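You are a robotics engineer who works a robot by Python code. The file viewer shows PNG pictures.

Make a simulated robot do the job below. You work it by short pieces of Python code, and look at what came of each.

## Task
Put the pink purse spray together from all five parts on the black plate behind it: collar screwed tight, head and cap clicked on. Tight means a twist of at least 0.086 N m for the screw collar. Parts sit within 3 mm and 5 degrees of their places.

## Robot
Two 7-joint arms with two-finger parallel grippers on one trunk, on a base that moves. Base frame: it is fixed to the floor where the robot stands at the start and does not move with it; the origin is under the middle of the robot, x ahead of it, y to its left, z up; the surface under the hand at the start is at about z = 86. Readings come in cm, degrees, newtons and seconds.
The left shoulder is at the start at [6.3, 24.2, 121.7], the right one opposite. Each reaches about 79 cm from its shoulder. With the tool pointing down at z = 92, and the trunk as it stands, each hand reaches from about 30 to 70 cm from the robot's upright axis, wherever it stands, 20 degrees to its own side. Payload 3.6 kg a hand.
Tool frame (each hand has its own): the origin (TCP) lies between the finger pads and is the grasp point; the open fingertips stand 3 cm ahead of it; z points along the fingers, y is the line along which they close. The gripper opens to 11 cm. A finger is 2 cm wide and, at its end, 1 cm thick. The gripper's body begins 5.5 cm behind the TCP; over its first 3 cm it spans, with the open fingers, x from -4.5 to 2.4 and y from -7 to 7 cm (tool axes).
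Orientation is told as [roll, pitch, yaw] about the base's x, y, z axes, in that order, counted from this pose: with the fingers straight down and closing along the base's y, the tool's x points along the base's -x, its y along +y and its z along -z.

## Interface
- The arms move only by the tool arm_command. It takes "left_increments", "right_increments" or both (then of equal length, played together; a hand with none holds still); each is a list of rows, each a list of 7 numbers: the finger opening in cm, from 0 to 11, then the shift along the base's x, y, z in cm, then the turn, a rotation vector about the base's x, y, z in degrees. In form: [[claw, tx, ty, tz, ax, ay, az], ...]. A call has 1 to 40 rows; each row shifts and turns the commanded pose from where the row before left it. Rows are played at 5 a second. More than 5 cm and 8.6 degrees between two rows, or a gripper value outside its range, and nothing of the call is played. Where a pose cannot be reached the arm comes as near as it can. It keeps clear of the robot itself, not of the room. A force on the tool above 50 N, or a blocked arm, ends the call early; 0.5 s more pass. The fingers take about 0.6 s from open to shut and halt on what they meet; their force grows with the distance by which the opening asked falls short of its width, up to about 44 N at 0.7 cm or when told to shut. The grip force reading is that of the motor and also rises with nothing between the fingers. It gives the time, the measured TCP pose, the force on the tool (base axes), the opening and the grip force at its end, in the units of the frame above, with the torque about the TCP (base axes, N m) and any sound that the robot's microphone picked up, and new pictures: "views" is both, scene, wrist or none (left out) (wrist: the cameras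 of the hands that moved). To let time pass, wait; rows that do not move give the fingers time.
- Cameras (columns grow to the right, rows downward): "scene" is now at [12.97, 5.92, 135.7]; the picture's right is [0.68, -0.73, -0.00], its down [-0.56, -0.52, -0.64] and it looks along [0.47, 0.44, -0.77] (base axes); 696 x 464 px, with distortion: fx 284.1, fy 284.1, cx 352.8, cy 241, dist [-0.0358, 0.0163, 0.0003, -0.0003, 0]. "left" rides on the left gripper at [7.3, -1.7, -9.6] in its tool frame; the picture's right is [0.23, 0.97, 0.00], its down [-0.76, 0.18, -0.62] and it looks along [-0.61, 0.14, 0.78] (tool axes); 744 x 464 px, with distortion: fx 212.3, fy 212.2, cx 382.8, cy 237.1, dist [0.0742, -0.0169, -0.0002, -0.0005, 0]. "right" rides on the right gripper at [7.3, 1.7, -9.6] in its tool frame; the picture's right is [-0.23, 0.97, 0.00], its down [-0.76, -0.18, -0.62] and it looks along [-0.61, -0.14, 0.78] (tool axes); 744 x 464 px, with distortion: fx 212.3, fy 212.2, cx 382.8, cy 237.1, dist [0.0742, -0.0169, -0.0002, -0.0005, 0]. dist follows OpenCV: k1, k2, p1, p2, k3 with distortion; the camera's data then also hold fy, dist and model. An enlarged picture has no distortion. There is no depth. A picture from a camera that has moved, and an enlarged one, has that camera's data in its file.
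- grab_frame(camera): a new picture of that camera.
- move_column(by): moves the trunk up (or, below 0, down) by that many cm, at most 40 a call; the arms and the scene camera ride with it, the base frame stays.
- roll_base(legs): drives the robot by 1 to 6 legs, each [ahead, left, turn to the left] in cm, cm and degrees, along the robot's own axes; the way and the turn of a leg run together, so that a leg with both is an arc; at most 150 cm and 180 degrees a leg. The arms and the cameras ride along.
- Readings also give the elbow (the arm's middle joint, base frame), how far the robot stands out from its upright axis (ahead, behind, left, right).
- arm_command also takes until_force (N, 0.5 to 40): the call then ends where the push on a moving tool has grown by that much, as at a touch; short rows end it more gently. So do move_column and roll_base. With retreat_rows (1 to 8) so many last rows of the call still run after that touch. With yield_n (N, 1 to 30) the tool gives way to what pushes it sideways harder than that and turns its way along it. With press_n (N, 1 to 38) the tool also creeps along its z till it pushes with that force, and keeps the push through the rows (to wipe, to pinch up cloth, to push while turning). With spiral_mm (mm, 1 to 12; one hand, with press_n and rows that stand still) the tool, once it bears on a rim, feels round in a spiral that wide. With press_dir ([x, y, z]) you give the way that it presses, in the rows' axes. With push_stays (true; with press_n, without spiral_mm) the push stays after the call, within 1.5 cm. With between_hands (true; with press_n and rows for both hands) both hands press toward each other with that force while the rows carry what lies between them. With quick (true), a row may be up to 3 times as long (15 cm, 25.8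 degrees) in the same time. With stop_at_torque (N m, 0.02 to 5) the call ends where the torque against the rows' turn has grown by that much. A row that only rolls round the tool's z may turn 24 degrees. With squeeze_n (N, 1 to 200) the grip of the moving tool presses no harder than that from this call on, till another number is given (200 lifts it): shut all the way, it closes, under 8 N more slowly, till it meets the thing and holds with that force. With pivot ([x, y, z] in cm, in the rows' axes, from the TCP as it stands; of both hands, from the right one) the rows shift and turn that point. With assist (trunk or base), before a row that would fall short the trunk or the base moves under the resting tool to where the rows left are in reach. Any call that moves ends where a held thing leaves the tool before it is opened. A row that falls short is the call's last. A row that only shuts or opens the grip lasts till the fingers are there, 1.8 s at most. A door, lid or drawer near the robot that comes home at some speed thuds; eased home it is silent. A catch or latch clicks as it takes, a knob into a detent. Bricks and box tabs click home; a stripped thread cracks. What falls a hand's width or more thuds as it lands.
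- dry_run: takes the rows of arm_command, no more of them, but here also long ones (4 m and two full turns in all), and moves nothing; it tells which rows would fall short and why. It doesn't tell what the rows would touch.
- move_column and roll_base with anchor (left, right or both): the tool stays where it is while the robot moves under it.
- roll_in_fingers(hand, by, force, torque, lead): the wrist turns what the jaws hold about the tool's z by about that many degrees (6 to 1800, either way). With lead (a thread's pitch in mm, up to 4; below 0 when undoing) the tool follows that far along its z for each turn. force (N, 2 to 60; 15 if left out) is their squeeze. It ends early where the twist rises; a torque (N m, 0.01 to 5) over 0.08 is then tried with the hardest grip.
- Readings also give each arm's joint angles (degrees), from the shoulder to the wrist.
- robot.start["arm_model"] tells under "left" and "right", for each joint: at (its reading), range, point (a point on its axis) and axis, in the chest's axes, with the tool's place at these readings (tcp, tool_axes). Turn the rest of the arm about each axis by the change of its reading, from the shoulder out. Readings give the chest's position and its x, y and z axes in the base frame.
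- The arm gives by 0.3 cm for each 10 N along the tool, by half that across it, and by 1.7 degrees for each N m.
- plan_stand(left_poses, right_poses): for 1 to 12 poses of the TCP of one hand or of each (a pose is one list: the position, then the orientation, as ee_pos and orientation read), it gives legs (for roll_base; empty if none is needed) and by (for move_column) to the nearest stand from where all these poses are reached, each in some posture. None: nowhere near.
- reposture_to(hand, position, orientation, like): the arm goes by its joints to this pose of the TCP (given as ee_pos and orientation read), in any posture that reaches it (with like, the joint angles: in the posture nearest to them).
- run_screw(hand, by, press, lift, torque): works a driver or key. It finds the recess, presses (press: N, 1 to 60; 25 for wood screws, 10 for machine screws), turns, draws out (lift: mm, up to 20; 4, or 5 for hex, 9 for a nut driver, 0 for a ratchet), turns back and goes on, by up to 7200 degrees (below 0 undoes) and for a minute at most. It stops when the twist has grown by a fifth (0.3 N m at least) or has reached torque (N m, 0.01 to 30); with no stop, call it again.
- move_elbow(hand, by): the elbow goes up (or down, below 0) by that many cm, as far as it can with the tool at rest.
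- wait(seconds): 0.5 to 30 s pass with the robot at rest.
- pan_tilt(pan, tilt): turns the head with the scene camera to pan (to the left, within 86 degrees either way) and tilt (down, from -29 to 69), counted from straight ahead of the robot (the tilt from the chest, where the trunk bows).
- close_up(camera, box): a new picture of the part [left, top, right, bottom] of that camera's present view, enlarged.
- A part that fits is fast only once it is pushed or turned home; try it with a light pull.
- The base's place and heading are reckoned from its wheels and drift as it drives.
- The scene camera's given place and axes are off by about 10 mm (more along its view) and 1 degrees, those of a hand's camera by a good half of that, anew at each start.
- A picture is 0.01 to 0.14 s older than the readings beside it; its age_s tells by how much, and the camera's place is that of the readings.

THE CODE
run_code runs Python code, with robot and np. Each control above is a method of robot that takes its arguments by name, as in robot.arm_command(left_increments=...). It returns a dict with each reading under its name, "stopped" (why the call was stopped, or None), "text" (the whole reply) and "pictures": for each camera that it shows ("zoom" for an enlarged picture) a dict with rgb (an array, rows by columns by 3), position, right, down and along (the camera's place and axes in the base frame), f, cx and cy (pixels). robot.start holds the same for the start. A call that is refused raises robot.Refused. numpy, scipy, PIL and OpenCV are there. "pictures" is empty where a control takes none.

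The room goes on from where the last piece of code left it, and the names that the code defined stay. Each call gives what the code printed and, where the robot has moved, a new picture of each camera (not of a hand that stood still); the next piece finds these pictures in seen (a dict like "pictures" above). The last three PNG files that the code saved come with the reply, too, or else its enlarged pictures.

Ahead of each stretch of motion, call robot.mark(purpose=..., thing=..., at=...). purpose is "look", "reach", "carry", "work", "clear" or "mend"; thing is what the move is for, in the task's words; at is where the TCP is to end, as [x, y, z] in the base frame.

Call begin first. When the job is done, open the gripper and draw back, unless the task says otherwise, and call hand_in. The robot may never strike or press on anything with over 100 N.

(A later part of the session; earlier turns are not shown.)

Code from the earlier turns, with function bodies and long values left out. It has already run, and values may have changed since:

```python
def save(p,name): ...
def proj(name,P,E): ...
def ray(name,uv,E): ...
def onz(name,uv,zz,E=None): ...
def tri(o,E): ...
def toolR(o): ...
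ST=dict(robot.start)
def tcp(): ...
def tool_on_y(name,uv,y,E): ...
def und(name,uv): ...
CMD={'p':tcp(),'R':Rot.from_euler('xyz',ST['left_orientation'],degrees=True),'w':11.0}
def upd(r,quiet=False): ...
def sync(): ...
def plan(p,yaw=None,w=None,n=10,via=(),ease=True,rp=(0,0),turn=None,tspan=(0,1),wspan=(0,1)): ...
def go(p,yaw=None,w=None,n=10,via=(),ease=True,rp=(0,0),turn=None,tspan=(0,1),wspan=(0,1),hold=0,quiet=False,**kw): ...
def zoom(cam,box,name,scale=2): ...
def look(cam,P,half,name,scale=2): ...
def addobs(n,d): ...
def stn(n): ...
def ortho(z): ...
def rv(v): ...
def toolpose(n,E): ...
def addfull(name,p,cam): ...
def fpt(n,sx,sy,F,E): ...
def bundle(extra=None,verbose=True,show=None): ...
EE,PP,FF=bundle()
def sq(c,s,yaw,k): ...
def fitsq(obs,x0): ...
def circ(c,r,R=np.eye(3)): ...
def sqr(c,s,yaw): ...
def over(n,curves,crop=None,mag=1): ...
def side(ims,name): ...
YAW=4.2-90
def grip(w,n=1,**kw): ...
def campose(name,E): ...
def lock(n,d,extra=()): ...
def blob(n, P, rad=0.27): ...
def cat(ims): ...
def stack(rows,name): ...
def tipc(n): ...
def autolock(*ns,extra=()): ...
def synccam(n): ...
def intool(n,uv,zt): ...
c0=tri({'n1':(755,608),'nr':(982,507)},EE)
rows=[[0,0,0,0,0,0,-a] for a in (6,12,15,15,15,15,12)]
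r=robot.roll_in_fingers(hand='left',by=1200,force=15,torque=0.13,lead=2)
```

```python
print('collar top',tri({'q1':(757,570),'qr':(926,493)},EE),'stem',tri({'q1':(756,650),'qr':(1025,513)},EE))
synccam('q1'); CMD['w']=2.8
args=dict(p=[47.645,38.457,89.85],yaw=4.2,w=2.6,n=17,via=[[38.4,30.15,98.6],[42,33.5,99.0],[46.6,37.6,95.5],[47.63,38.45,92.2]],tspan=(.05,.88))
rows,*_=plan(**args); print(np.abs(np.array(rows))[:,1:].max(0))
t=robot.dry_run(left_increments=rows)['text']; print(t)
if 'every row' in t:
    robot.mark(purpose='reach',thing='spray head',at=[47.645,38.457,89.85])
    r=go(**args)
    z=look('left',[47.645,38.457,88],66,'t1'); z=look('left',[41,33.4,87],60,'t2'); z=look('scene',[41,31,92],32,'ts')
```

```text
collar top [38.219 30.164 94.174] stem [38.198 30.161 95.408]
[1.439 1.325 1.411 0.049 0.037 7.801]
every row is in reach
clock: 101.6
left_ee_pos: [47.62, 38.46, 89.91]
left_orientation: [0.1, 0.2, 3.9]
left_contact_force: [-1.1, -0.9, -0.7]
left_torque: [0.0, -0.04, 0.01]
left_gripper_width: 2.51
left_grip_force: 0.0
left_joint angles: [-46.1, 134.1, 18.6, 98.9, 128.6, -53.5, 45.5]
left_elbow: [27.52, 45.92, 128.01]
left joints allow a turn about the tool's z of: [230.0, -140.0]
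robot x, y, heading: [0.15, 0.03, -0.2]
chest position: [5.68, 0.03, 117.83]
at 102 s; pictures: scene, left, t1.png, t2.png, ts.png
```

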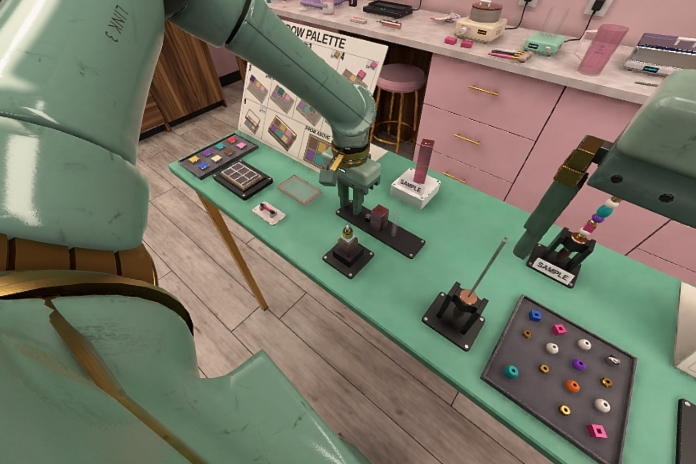

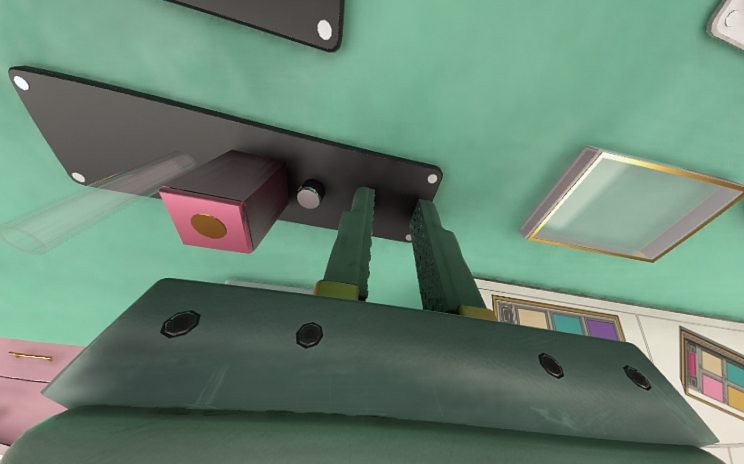

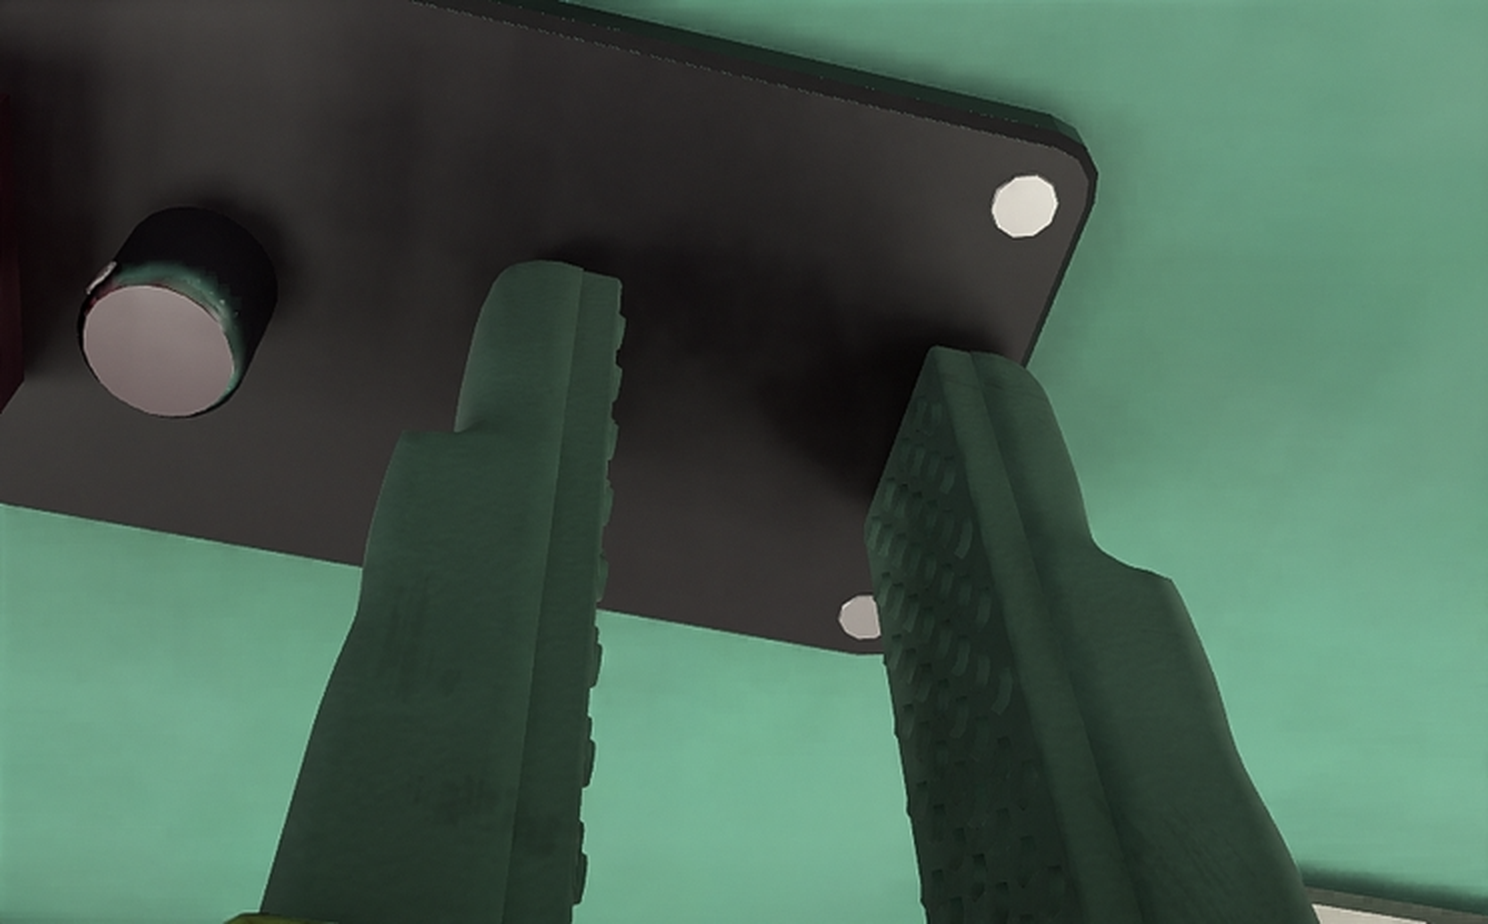

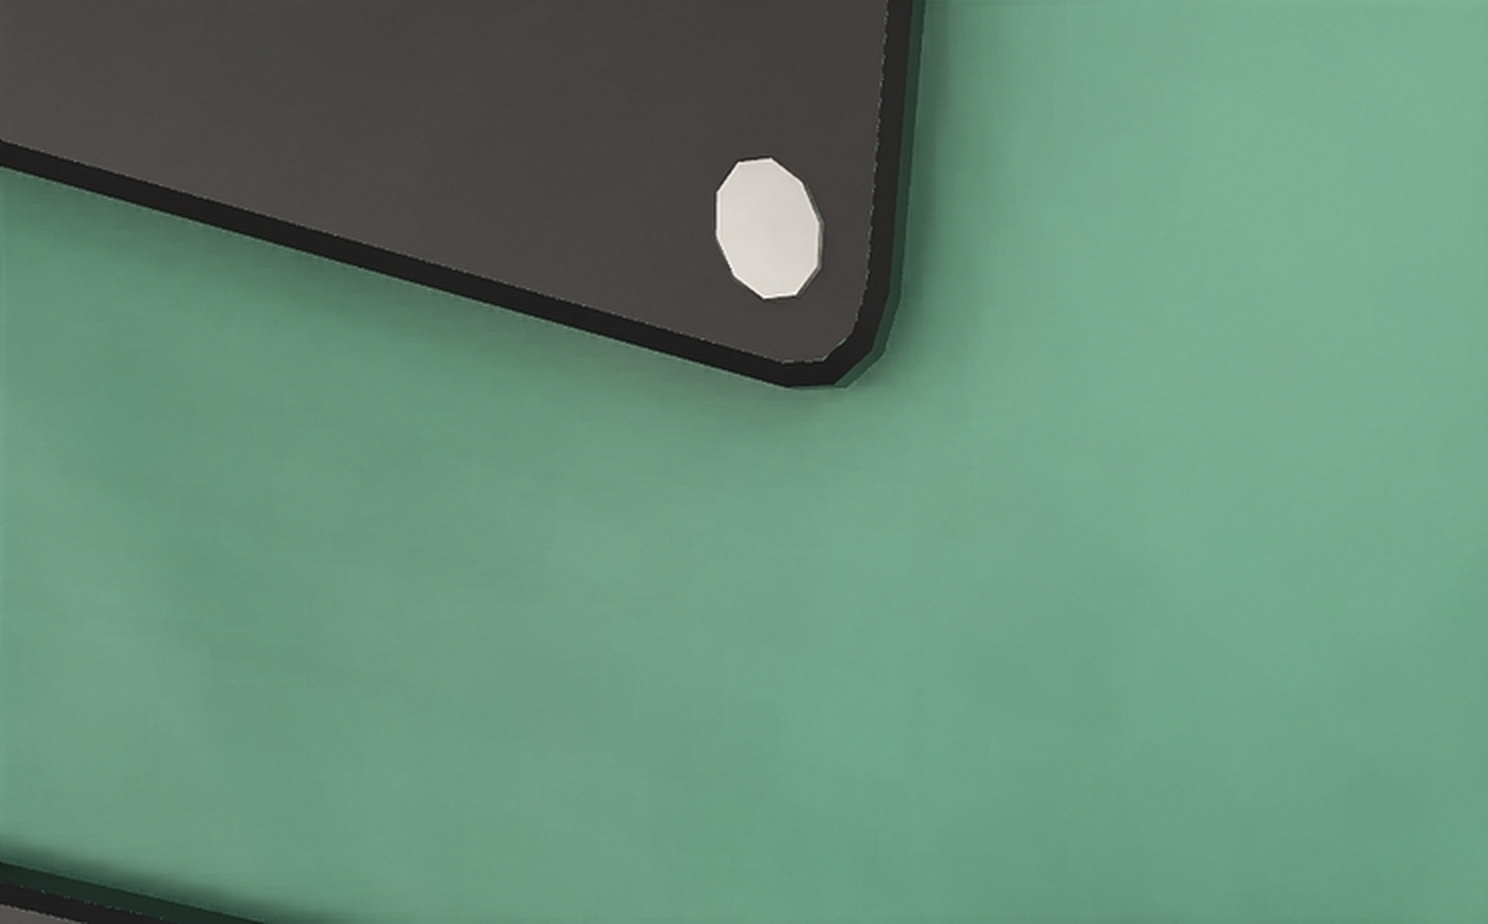

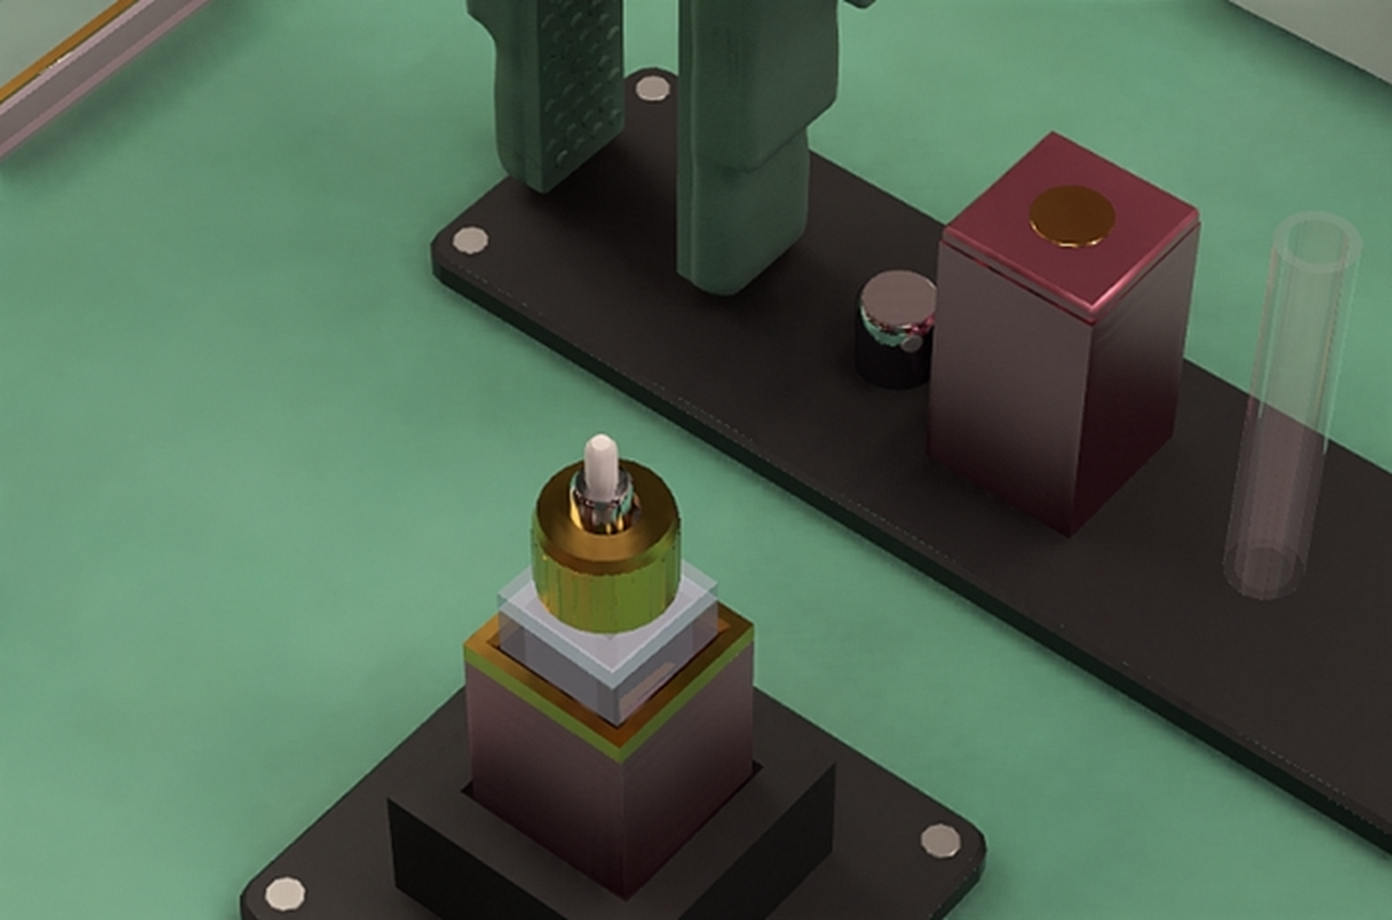

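```python
print(r['text'])
z=look('left',[48,32,89.5],66,'t3'); z=look('right',[48,32,89],42,'tr'); z=look('scene',[48,32.5,89],24,'ts2')
autolock('t1','t2','t3',extra=[('t2','hFL',(768,228))]); autolock('ts','ts2'); autolock('tr')
print('head',tri({'t1':(158,350),'ts':(900,299)},EE), onz('t1',(158,350),88.1))
print('capdisc',onz('ts',(1072,216),91.554),PP['kdisc'])
print('stem',onz('ts',(601,441),95.40))
```

```text
clock: 101.6
left_ee_pos: [47.62, 38.46, 89.91]
left_orientation: [0.1, 0.2, 3.9]
left_contact_force: [-1.1, -0.9, -0.7]
left_torque: [0.0, -0.04, 0.01]
left_gripper_width: 2.51
left_grip_force: 0.0
left_joint angles: [-46.1, 134.1, 18.6, 98.9, 128.6, -53.5, 45.5]
left_elbow: [27.52, 45.92, 128.01]
right_ee_pos: [34.86, 0.49, 115.67]
right_orientation: [0.0, 0.1, -0.1]
right_contact_force: [0.0, -0.5, -0.4]
right_torque: [0.02, 0.0, 0.02]
right_gripper_width: 10.99
right_grip_force: 0.0
right_joint angles: [130.8, 13.4, -89.8, 106.8, -92.1, 107.1, -121.1]
right_elbow: [33.86, -28.71, 133.96]
left joints allow a turn about the tool's z of: [230.0, -140.0]
trunk travel left (down, up): [-29.2, 47.1]
robot x, y, heading: [0.15, 0.03, -0.2]
stands out: [53.6, 31.6, 53.5, 33.5]
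chest position: [5.68, 0.03, 117.83]
chest axes: [[0.9879, 0.0, -0.1548], [0.0, 1.0, -0.0001], [0.1548, 0.0001, 0.9879]]
head pan, tilt: [43.0, 50.1]
[('t1', 'pNL'), ('t1', 'pFL'), ('t2', 'hFL')]
lock t1 [ 0.042  0.042 -0.089 -0.004 -0.012  0.151] [-1.8  0.   2.3 -0.3  0.1  0.1 -0.4  0.1]
  true tcp [47.662 38.502 89.821]
[('ts', 'pNL'), ('ts', 'pFL'), ('ts2', 'pNL'), ('ts2', 'pFL')]
lock ts [ 0.01   0.007  0.008 -0.002  0.005 -0.042] [ 0.4  0.6 -0.6 -0.1  0.5 -0.1 -0.3 -0.4]
[('tr', 'hFR'), ('tr', 'pNL')]
lock tr [-0.014  0.018  0.037 -0.043 -0.063 -0.023] [ 0.1  0.2 -0.1 -0.1]
head [47.992 33.679 88.062] [47.956 33.69  88.1  ]
capdisc [48.192 30.848 91.554] [48.183 30.861 91.554]
stem [38.226 30.16  95.4  ]
at 102 s; pictures: t3.png, tr.png, ts2.png
```

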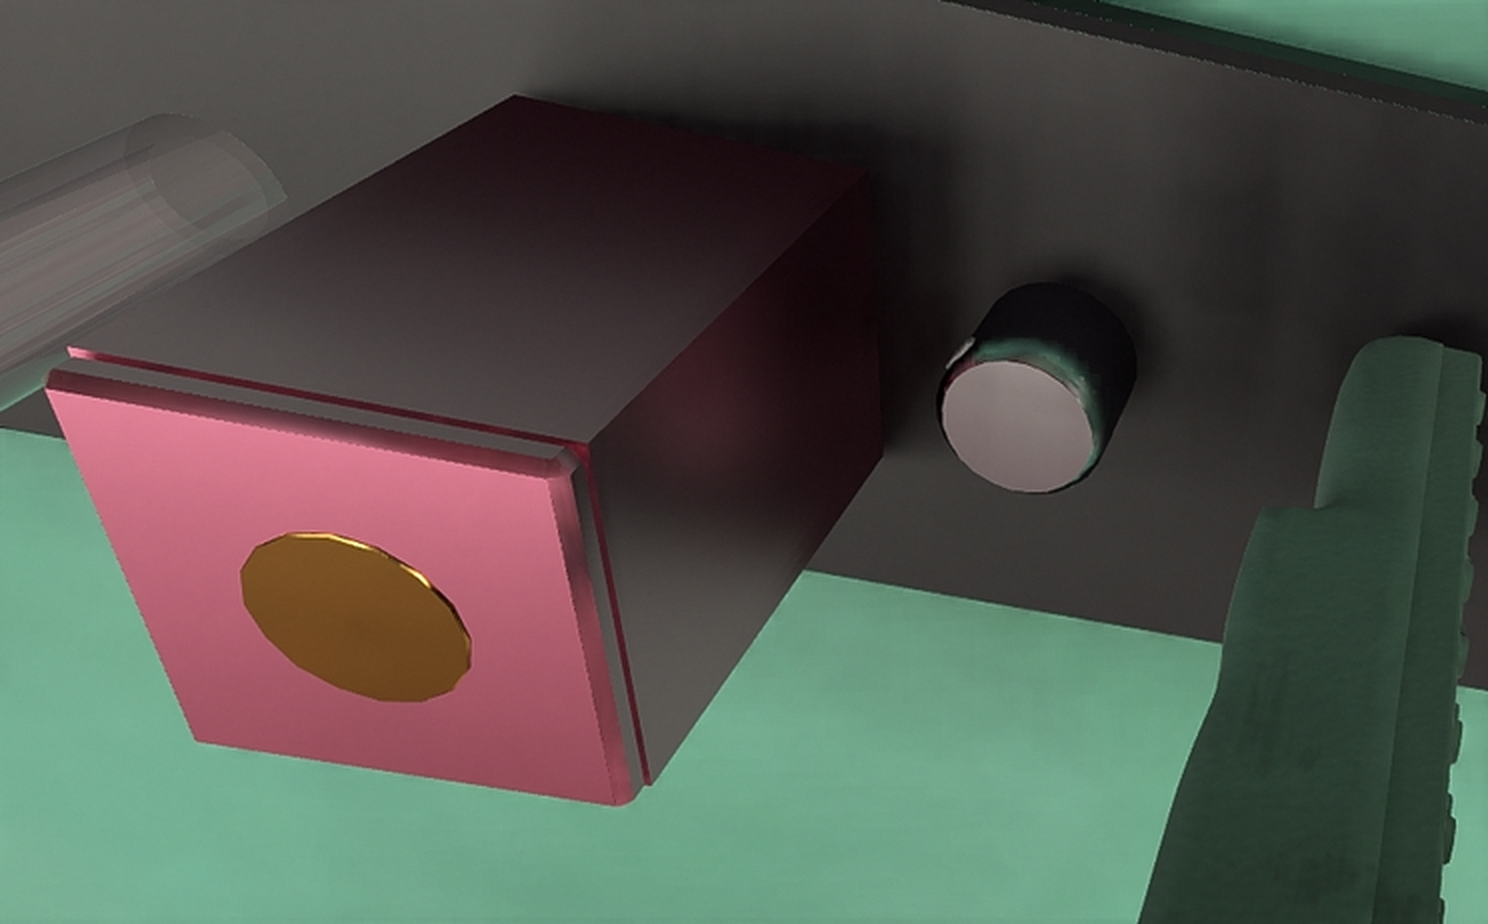

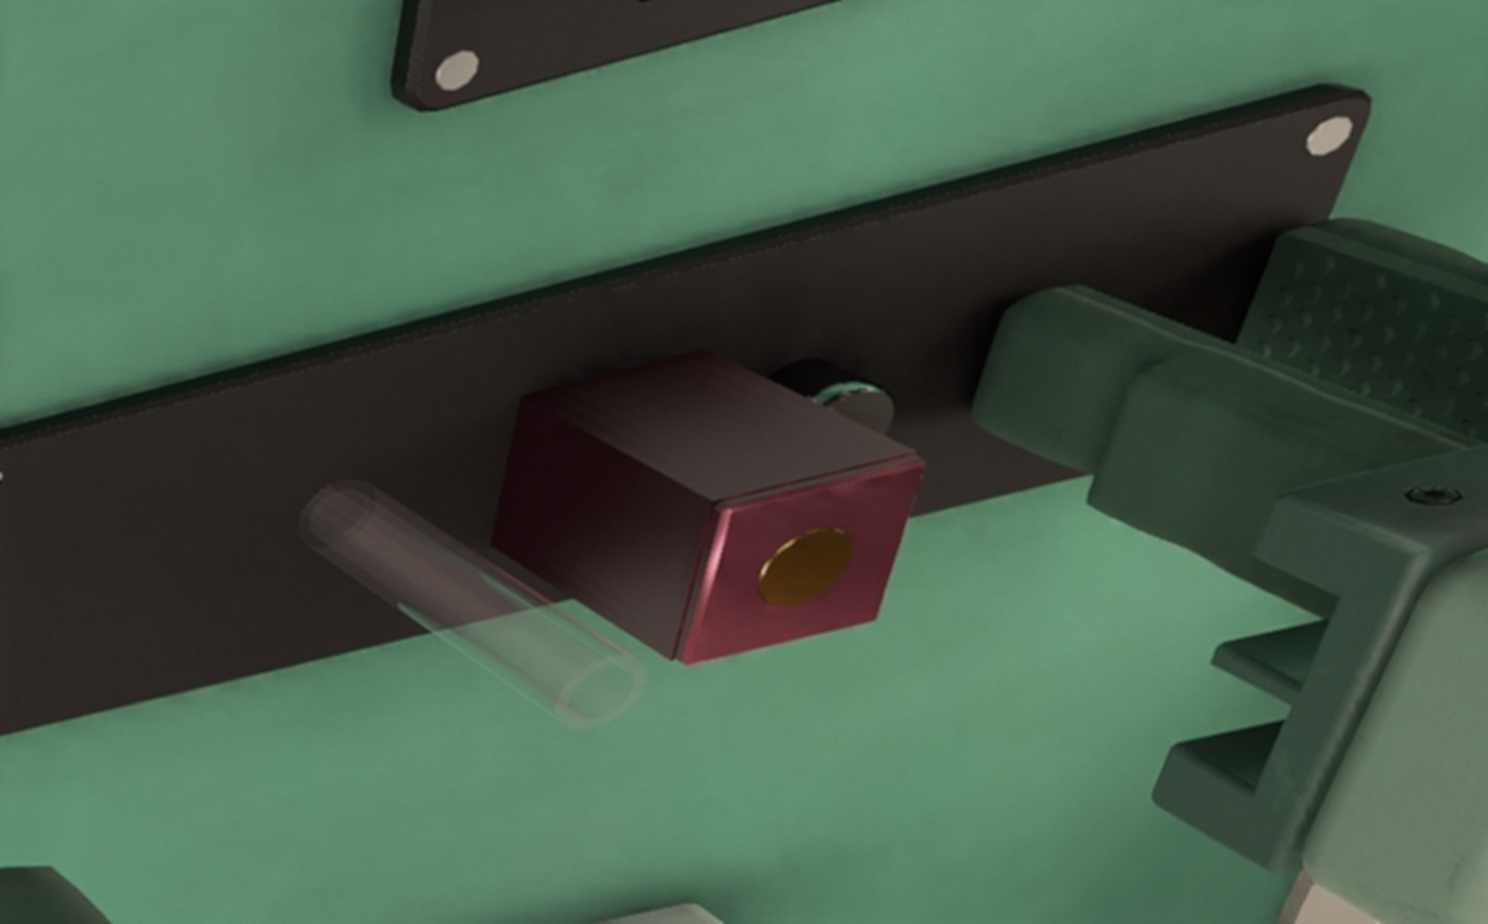

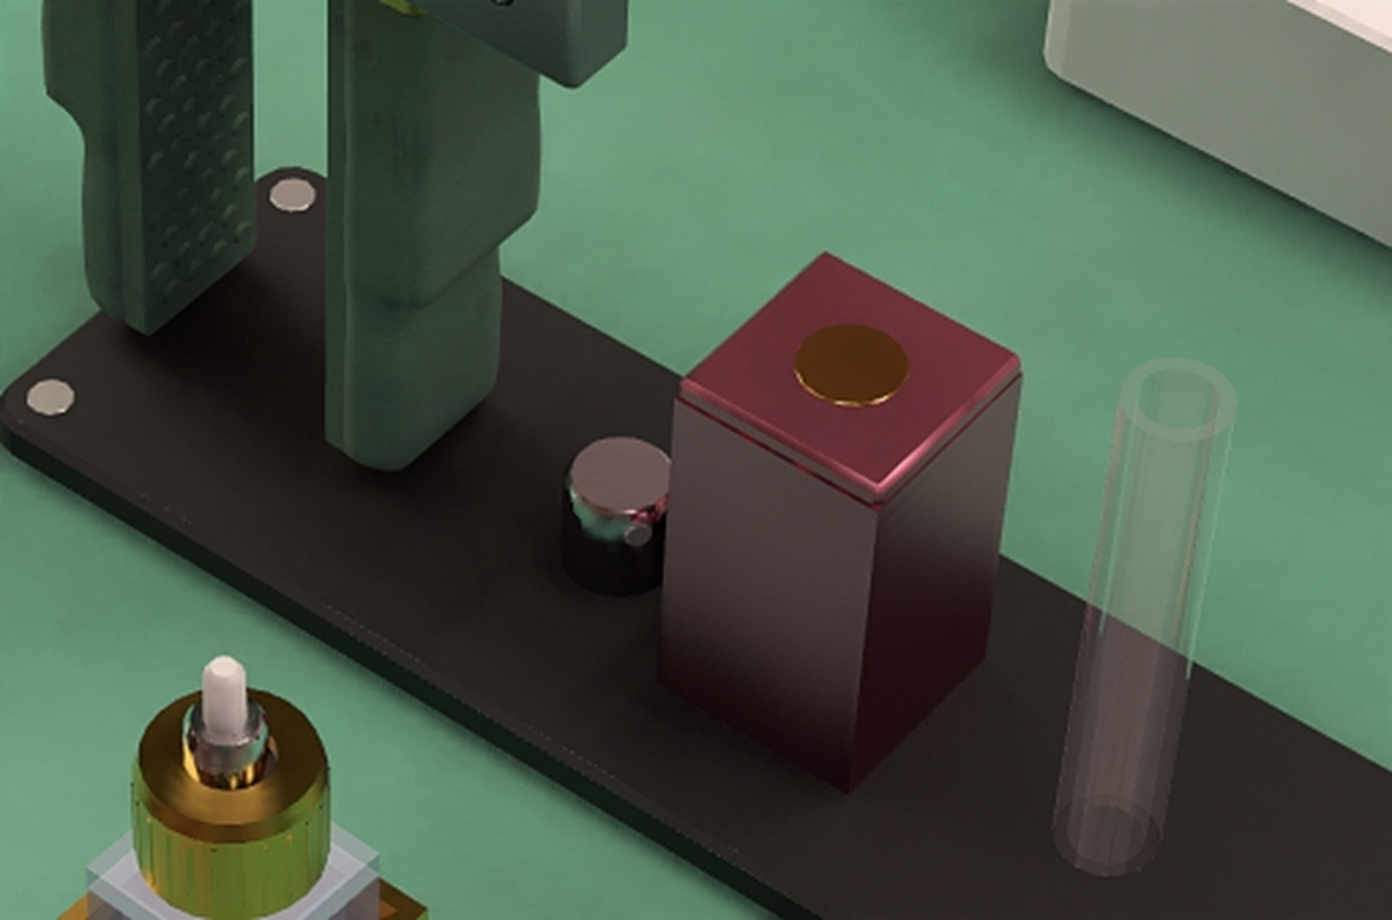

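```python
lock('t1',{'pNL':(1024,206)},extra=[('t2','hFL',(768,228)),('t3','kdisc',(355,618))])
hd=tri({'t3':(1018,425),'ts2':(621,473)},EE); print(hd)
ks=fitsq([('t3','NR',(67,348)),('t3','NL',(589,445)),('t3','FL',(651,785)),('ts2','NL',(676,398)),('ts2','NR',(877,512)),('ts2','FR',(1023,373)),('tr','NR',(711,503)),('tr','NL',(916,454)),('tr','FR',(670,657))],[48.2,30.85,91.3,2.6,4])
synccam('t1')
tgt=np.array([hd[0],hd[1],89.82])+rv([0,0,4.2])@np.array([0,.15,0])
args=dict(p=tgt,yaw=YAW,w=3.0,n=18,via=[[47.68,38.2,91.3],[47.8,36.2,91.9],[tgt[0]-.02,tgt[1]+.3,91.0]],tspan=(0,.76),wspan=(.3,.6))
rows,*_=plan(**args); R_=np.array(rows); print(np.abs(R_)[:,1:].max(0))
# clearance of the fingers to the cap face along the way
pp_=CMD['p']+np.cumsum(R_[:,1:4],0); yy=4+np.cumsum(R_[:,6])
for p_,y_,w_ in zip(pp_,yy,R_[:,0]):
    cs=np.array([rv([0,0,y_])@[sx*1.15,sy*(w_/2+2.0),0] for sx in(-1,1) for sy in(-1,1)])+p_
    print(np.round(p_,2),round(y_),round((((cs-ks[:3])@rv([0,0,4.2]))[:,1]).min()-1.3,2))
print(robot.dry_run(left_increments=rows)['text'])
```

```text
lock t1 [ 0.051  0.021 -0.067 -0.025 -0.04   0.017] [-0.3 -1.4  0.8  0.7 -0.6  0.4]
  true tcp [47.671 38.481 89.843]
[47.958 33.669 88.122]
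[48.216 30.865 91.219  2.597  4.036] [ 0.6  0.2 -0.8 -0.1 -0.2  0.4 -0.6 -0.2  0.  -0.3 -0.3  0.   0.7 -0.6 -0.8 -1.  -0.5  5.2]
[0.042 0.675 0.383 0.017 0.008 8.403]
[47.67 38.48 89.91] 0 2.96
[47.67 38.47 90.11] -5 2.89
[47.67 38.44 90.42] -11 2.81
[47.67 38.38 90.81] -18 2.74
[47.68 38.27 91.17] -26 2.69
[47.69 38.07 91.43] -34 2.6
[47.71 37.59 91.65] -42 2.29
[47.76 36.91 91.82] -51 1.87
[47.8  36.24 91.9 ] -59 1.5
[47.84 35.61 91.82] -66 1.21
[47.87 34.97 91.6 ] -73 0.91
[47.91 34.45 91.32] -79 0.71
[47.93 34.14 91.03] -83 0.68
[47.94 33.98 90.71] -86 0.67
[47.94 33.88 90.36] -86 0.57
[47.95 33.83 90.07] -86 0.53
[47.95 33.82 89.88] -86 0.51
[47.95 33.82 89.82] -86 0.51
every row is in reach
at 102 s; pictures: scene
```

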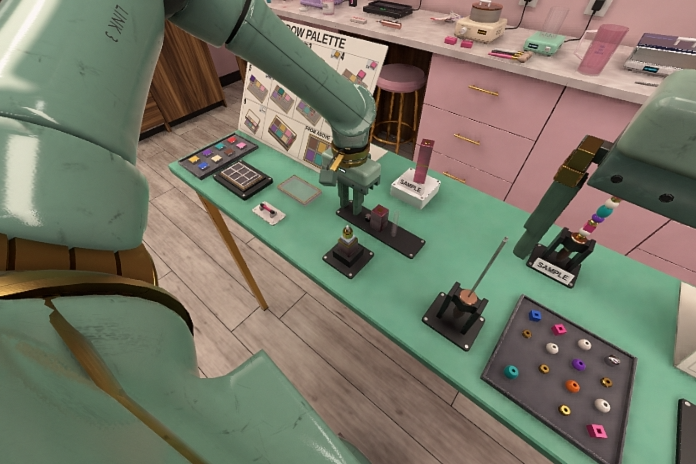

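```python
args.update(n=20,tspan=(0,.69))
rows,*_=plan(**args); print(np.abs(np.array(rows))[:,1:].max(0))
robot.mark(purpose='mend',thing='spray head, at its new place',at=[float(v) for v in tgt])
r=go(**args)
z=look('left',[47.96,33.7,88],66,'u1'); z=look('left',[47.5,40,87],50,'u2'); z=look('scene',[43,31.5,90],32,'us')
autolock('u1','u2'); autolock('us'); print(tipc('u1'))
```

```text
[0.039 0.621 0.35  0.017 0.008 8.324]
clock: 105.6
left_ee_pos: [47.9, 33.78, 89.84]
left_orientation: [0.3, 0.1, -85.7]
left_contact_force: [0.0, 0.1, 0.3]
left_torque: [-0.02, 0.01, 0.05]
left_gripper_width: 2.84
left_grip_force: 0.0
left_joint angles: [-54.5, 129.9, 35.5, 102.2, 119.2, -64.0, -28.2]
left_elbow: [27.88, 47.1, 124.98]
left joints allow a turn about the tool's z of: [150.0, -210.0]
robot x, y, heading: [0.15, 0.03, -0.2]
chest position: [5.69, 0.04, 117.83]
[('u2', 'pNL'), ('u2', 'pFL')]
lock u1 [ 0.011  0.052 -0.032 -0.002  0.001 -0.004] [ 0.2 -0.  -0.2 -0.1]
  true tcp [47.911 33.832 89.808]
[('us', 'pNL')]
lock us [ 0.006  0.007  0.001 -0.016  0.014  0.   ] [0. 0.]
[47.925 33.837 87.118]
at 106 s; pictures: scene, left, u1.png, u2.png, us.png
```

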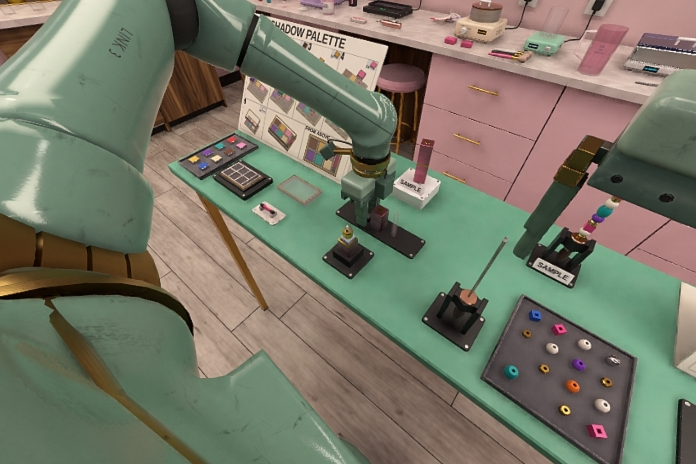

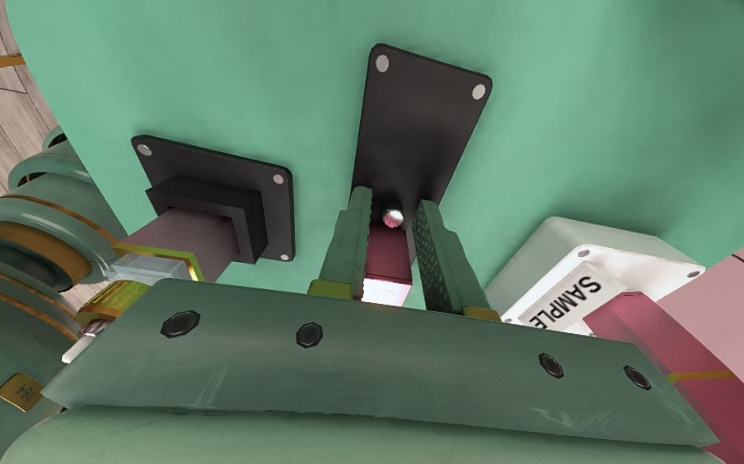

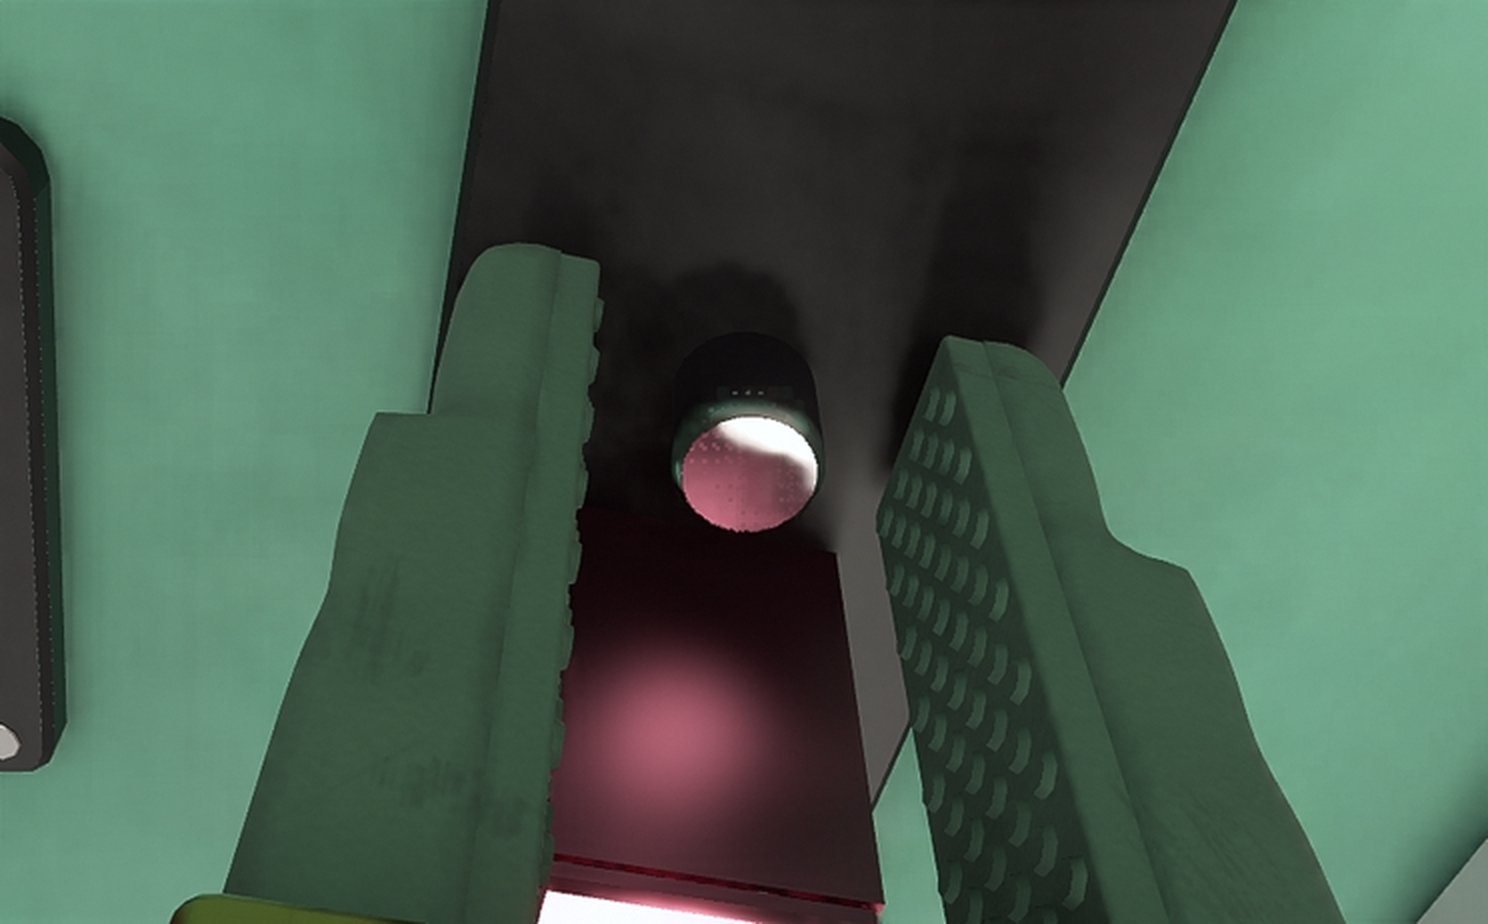

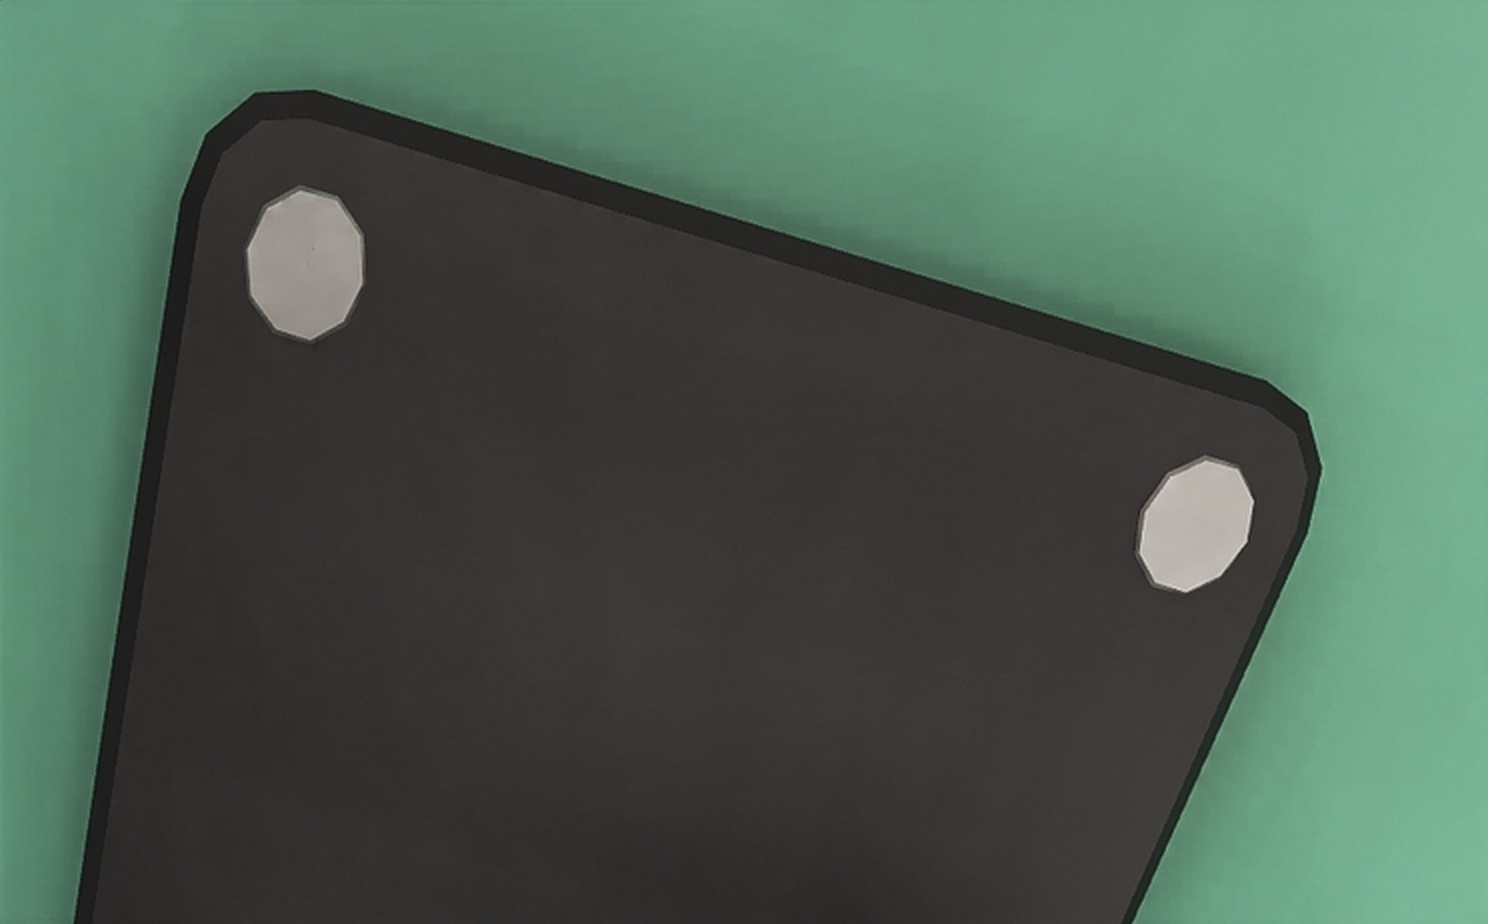

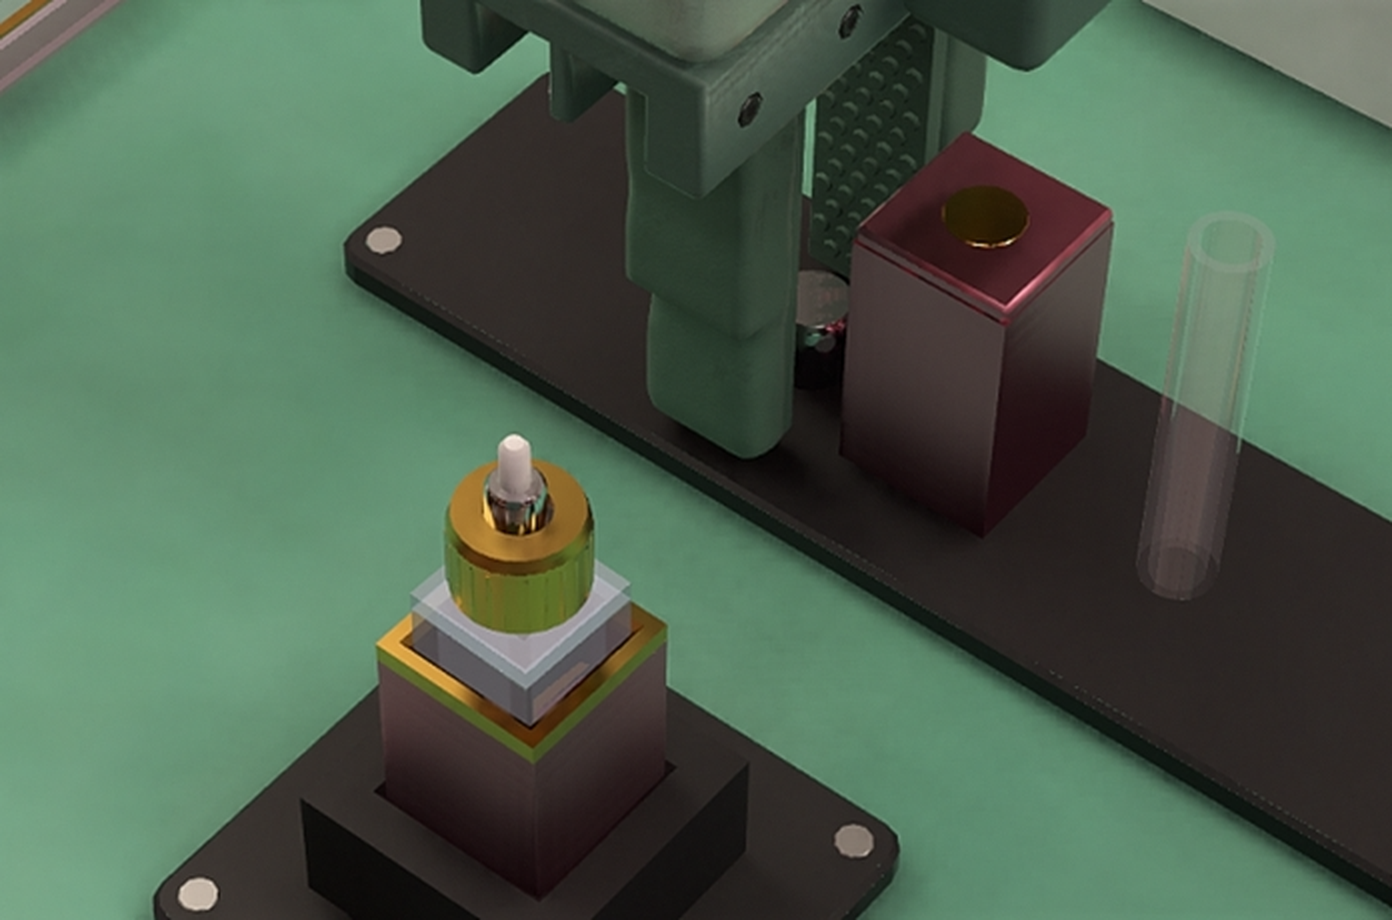

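```python
synccam('u1'); print(intool('u1',(750,474),1.70))
robot.mark(purpose='reach',thing='spray head',at=[47.92,33.83,89.81])
r=grip(0,squeeze_n=30)
z=look('left',[47.96,33.7,88],66,'u3')
if 1.05<ST['left_gripper_width']<1.4:
    robot.mark(purpose='carry',thing='spray head onto the pump stem',at=[38.2,30.32,97.6])
    args=dict(p=[38.205,30.32,98.6],yaw=YAW,n=17,via=[[47.7,33.95,92.5],[46,33.8,96.3],[42.5,32.2,99.1],[39.2,30.7,99.3]],tspan=(.3,.8))
    rows,*_=plan(**args); t=robot.dry_run(left_increments=rows)['text']; print(t)
    r=go(**args,hold=1)
    z=look('left',[38.23,30.15,93.0],66,'v1'); z=look('scene',[38.23,30.15,93],28,'vs'); z=look('right',[38.23,30.15,92.5],44,'vr')
    autolock('v1'); autolock('vs'); autolock('vr')
```

```text
[-0.146  0.037  1.7  ]
clock: 106.8
left_ee_pos: [47.91, 33.74, 89.81]
left_orientation: [0.2, 0.1, -85.7]
left_contact_force: [-0.6, 0.5, 2.1]
left_mean force: [-0.01, 0.02, 0.1]
left_torque: [0.04, 0.02, 0.03]
left_gripper_width: 1.18
left_grip_force: 26.2
left_joint angles: [-54.6, 130.1, 35.5, 102.0, 119.4, -64.0, -28.3]
left_elbow: [27.74, 47.21, 124.97]
left joints allow a turn about the tool's z of: [150.0, -210.0]
robot x, y, heading: [0.15, 0.03, -0.2]
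chest position: [5.67, 0.03, 117.83]
every row is in reach
clock: 110.5
left_ee_pos: [38.11, 30.12, 98.61]
left_orientation: [-0.1, -0.4, -85.8]
left_contact_force: [0.2, 0.1, 0.5]
left_torque: [0.01, -0.01, 0.0]
left_gripper_width: 1.18
left_grip_force: 25.6
left_joint angles: [-30.8, 120.7, 30.3, 128.9, 122.7, -76.9, -9.8]
left_elbow: [20.37, 50.17, 129.06]
left joints allow a turn about the tool's z of: [170.0, -200.0]
robot x, y, heading: [0.15, 0.03, -0.2]
chest position: [5.7, 0.03, 117.78]
[('v1', 'hNR'), ('v1', 'hFR'), ('v1', 'hFL')]
lock v1 [ 0.093  0.154  0.028  0.051 -0.048  0.007] [ 0.5 -0.  -0.5  0.7  0.4 -0.8]
  true tcp [38.203 30.274 98.638]
[('vs', 'hNL'), ('vs', 'hFR')]
lock vs [-0.001 -0.003  0.021  0.007 -0.001  0.009] [ 0.4 -0.1 -0.4  0.1]
[('vr', 'hNL'), ('vr', 'hNR'), ('vr', 'hFR'), ('vr', 'pNL')]
lock vr [-0.034  0.017  0.044 -0.048 -0.027 -0.027] [ 0.3  0.1 -0.6  0.3  0.2 -0.4 -0.  -0. ]
at 111 s; pictures: scene, left, v1.png, vs.png, vr.png
```

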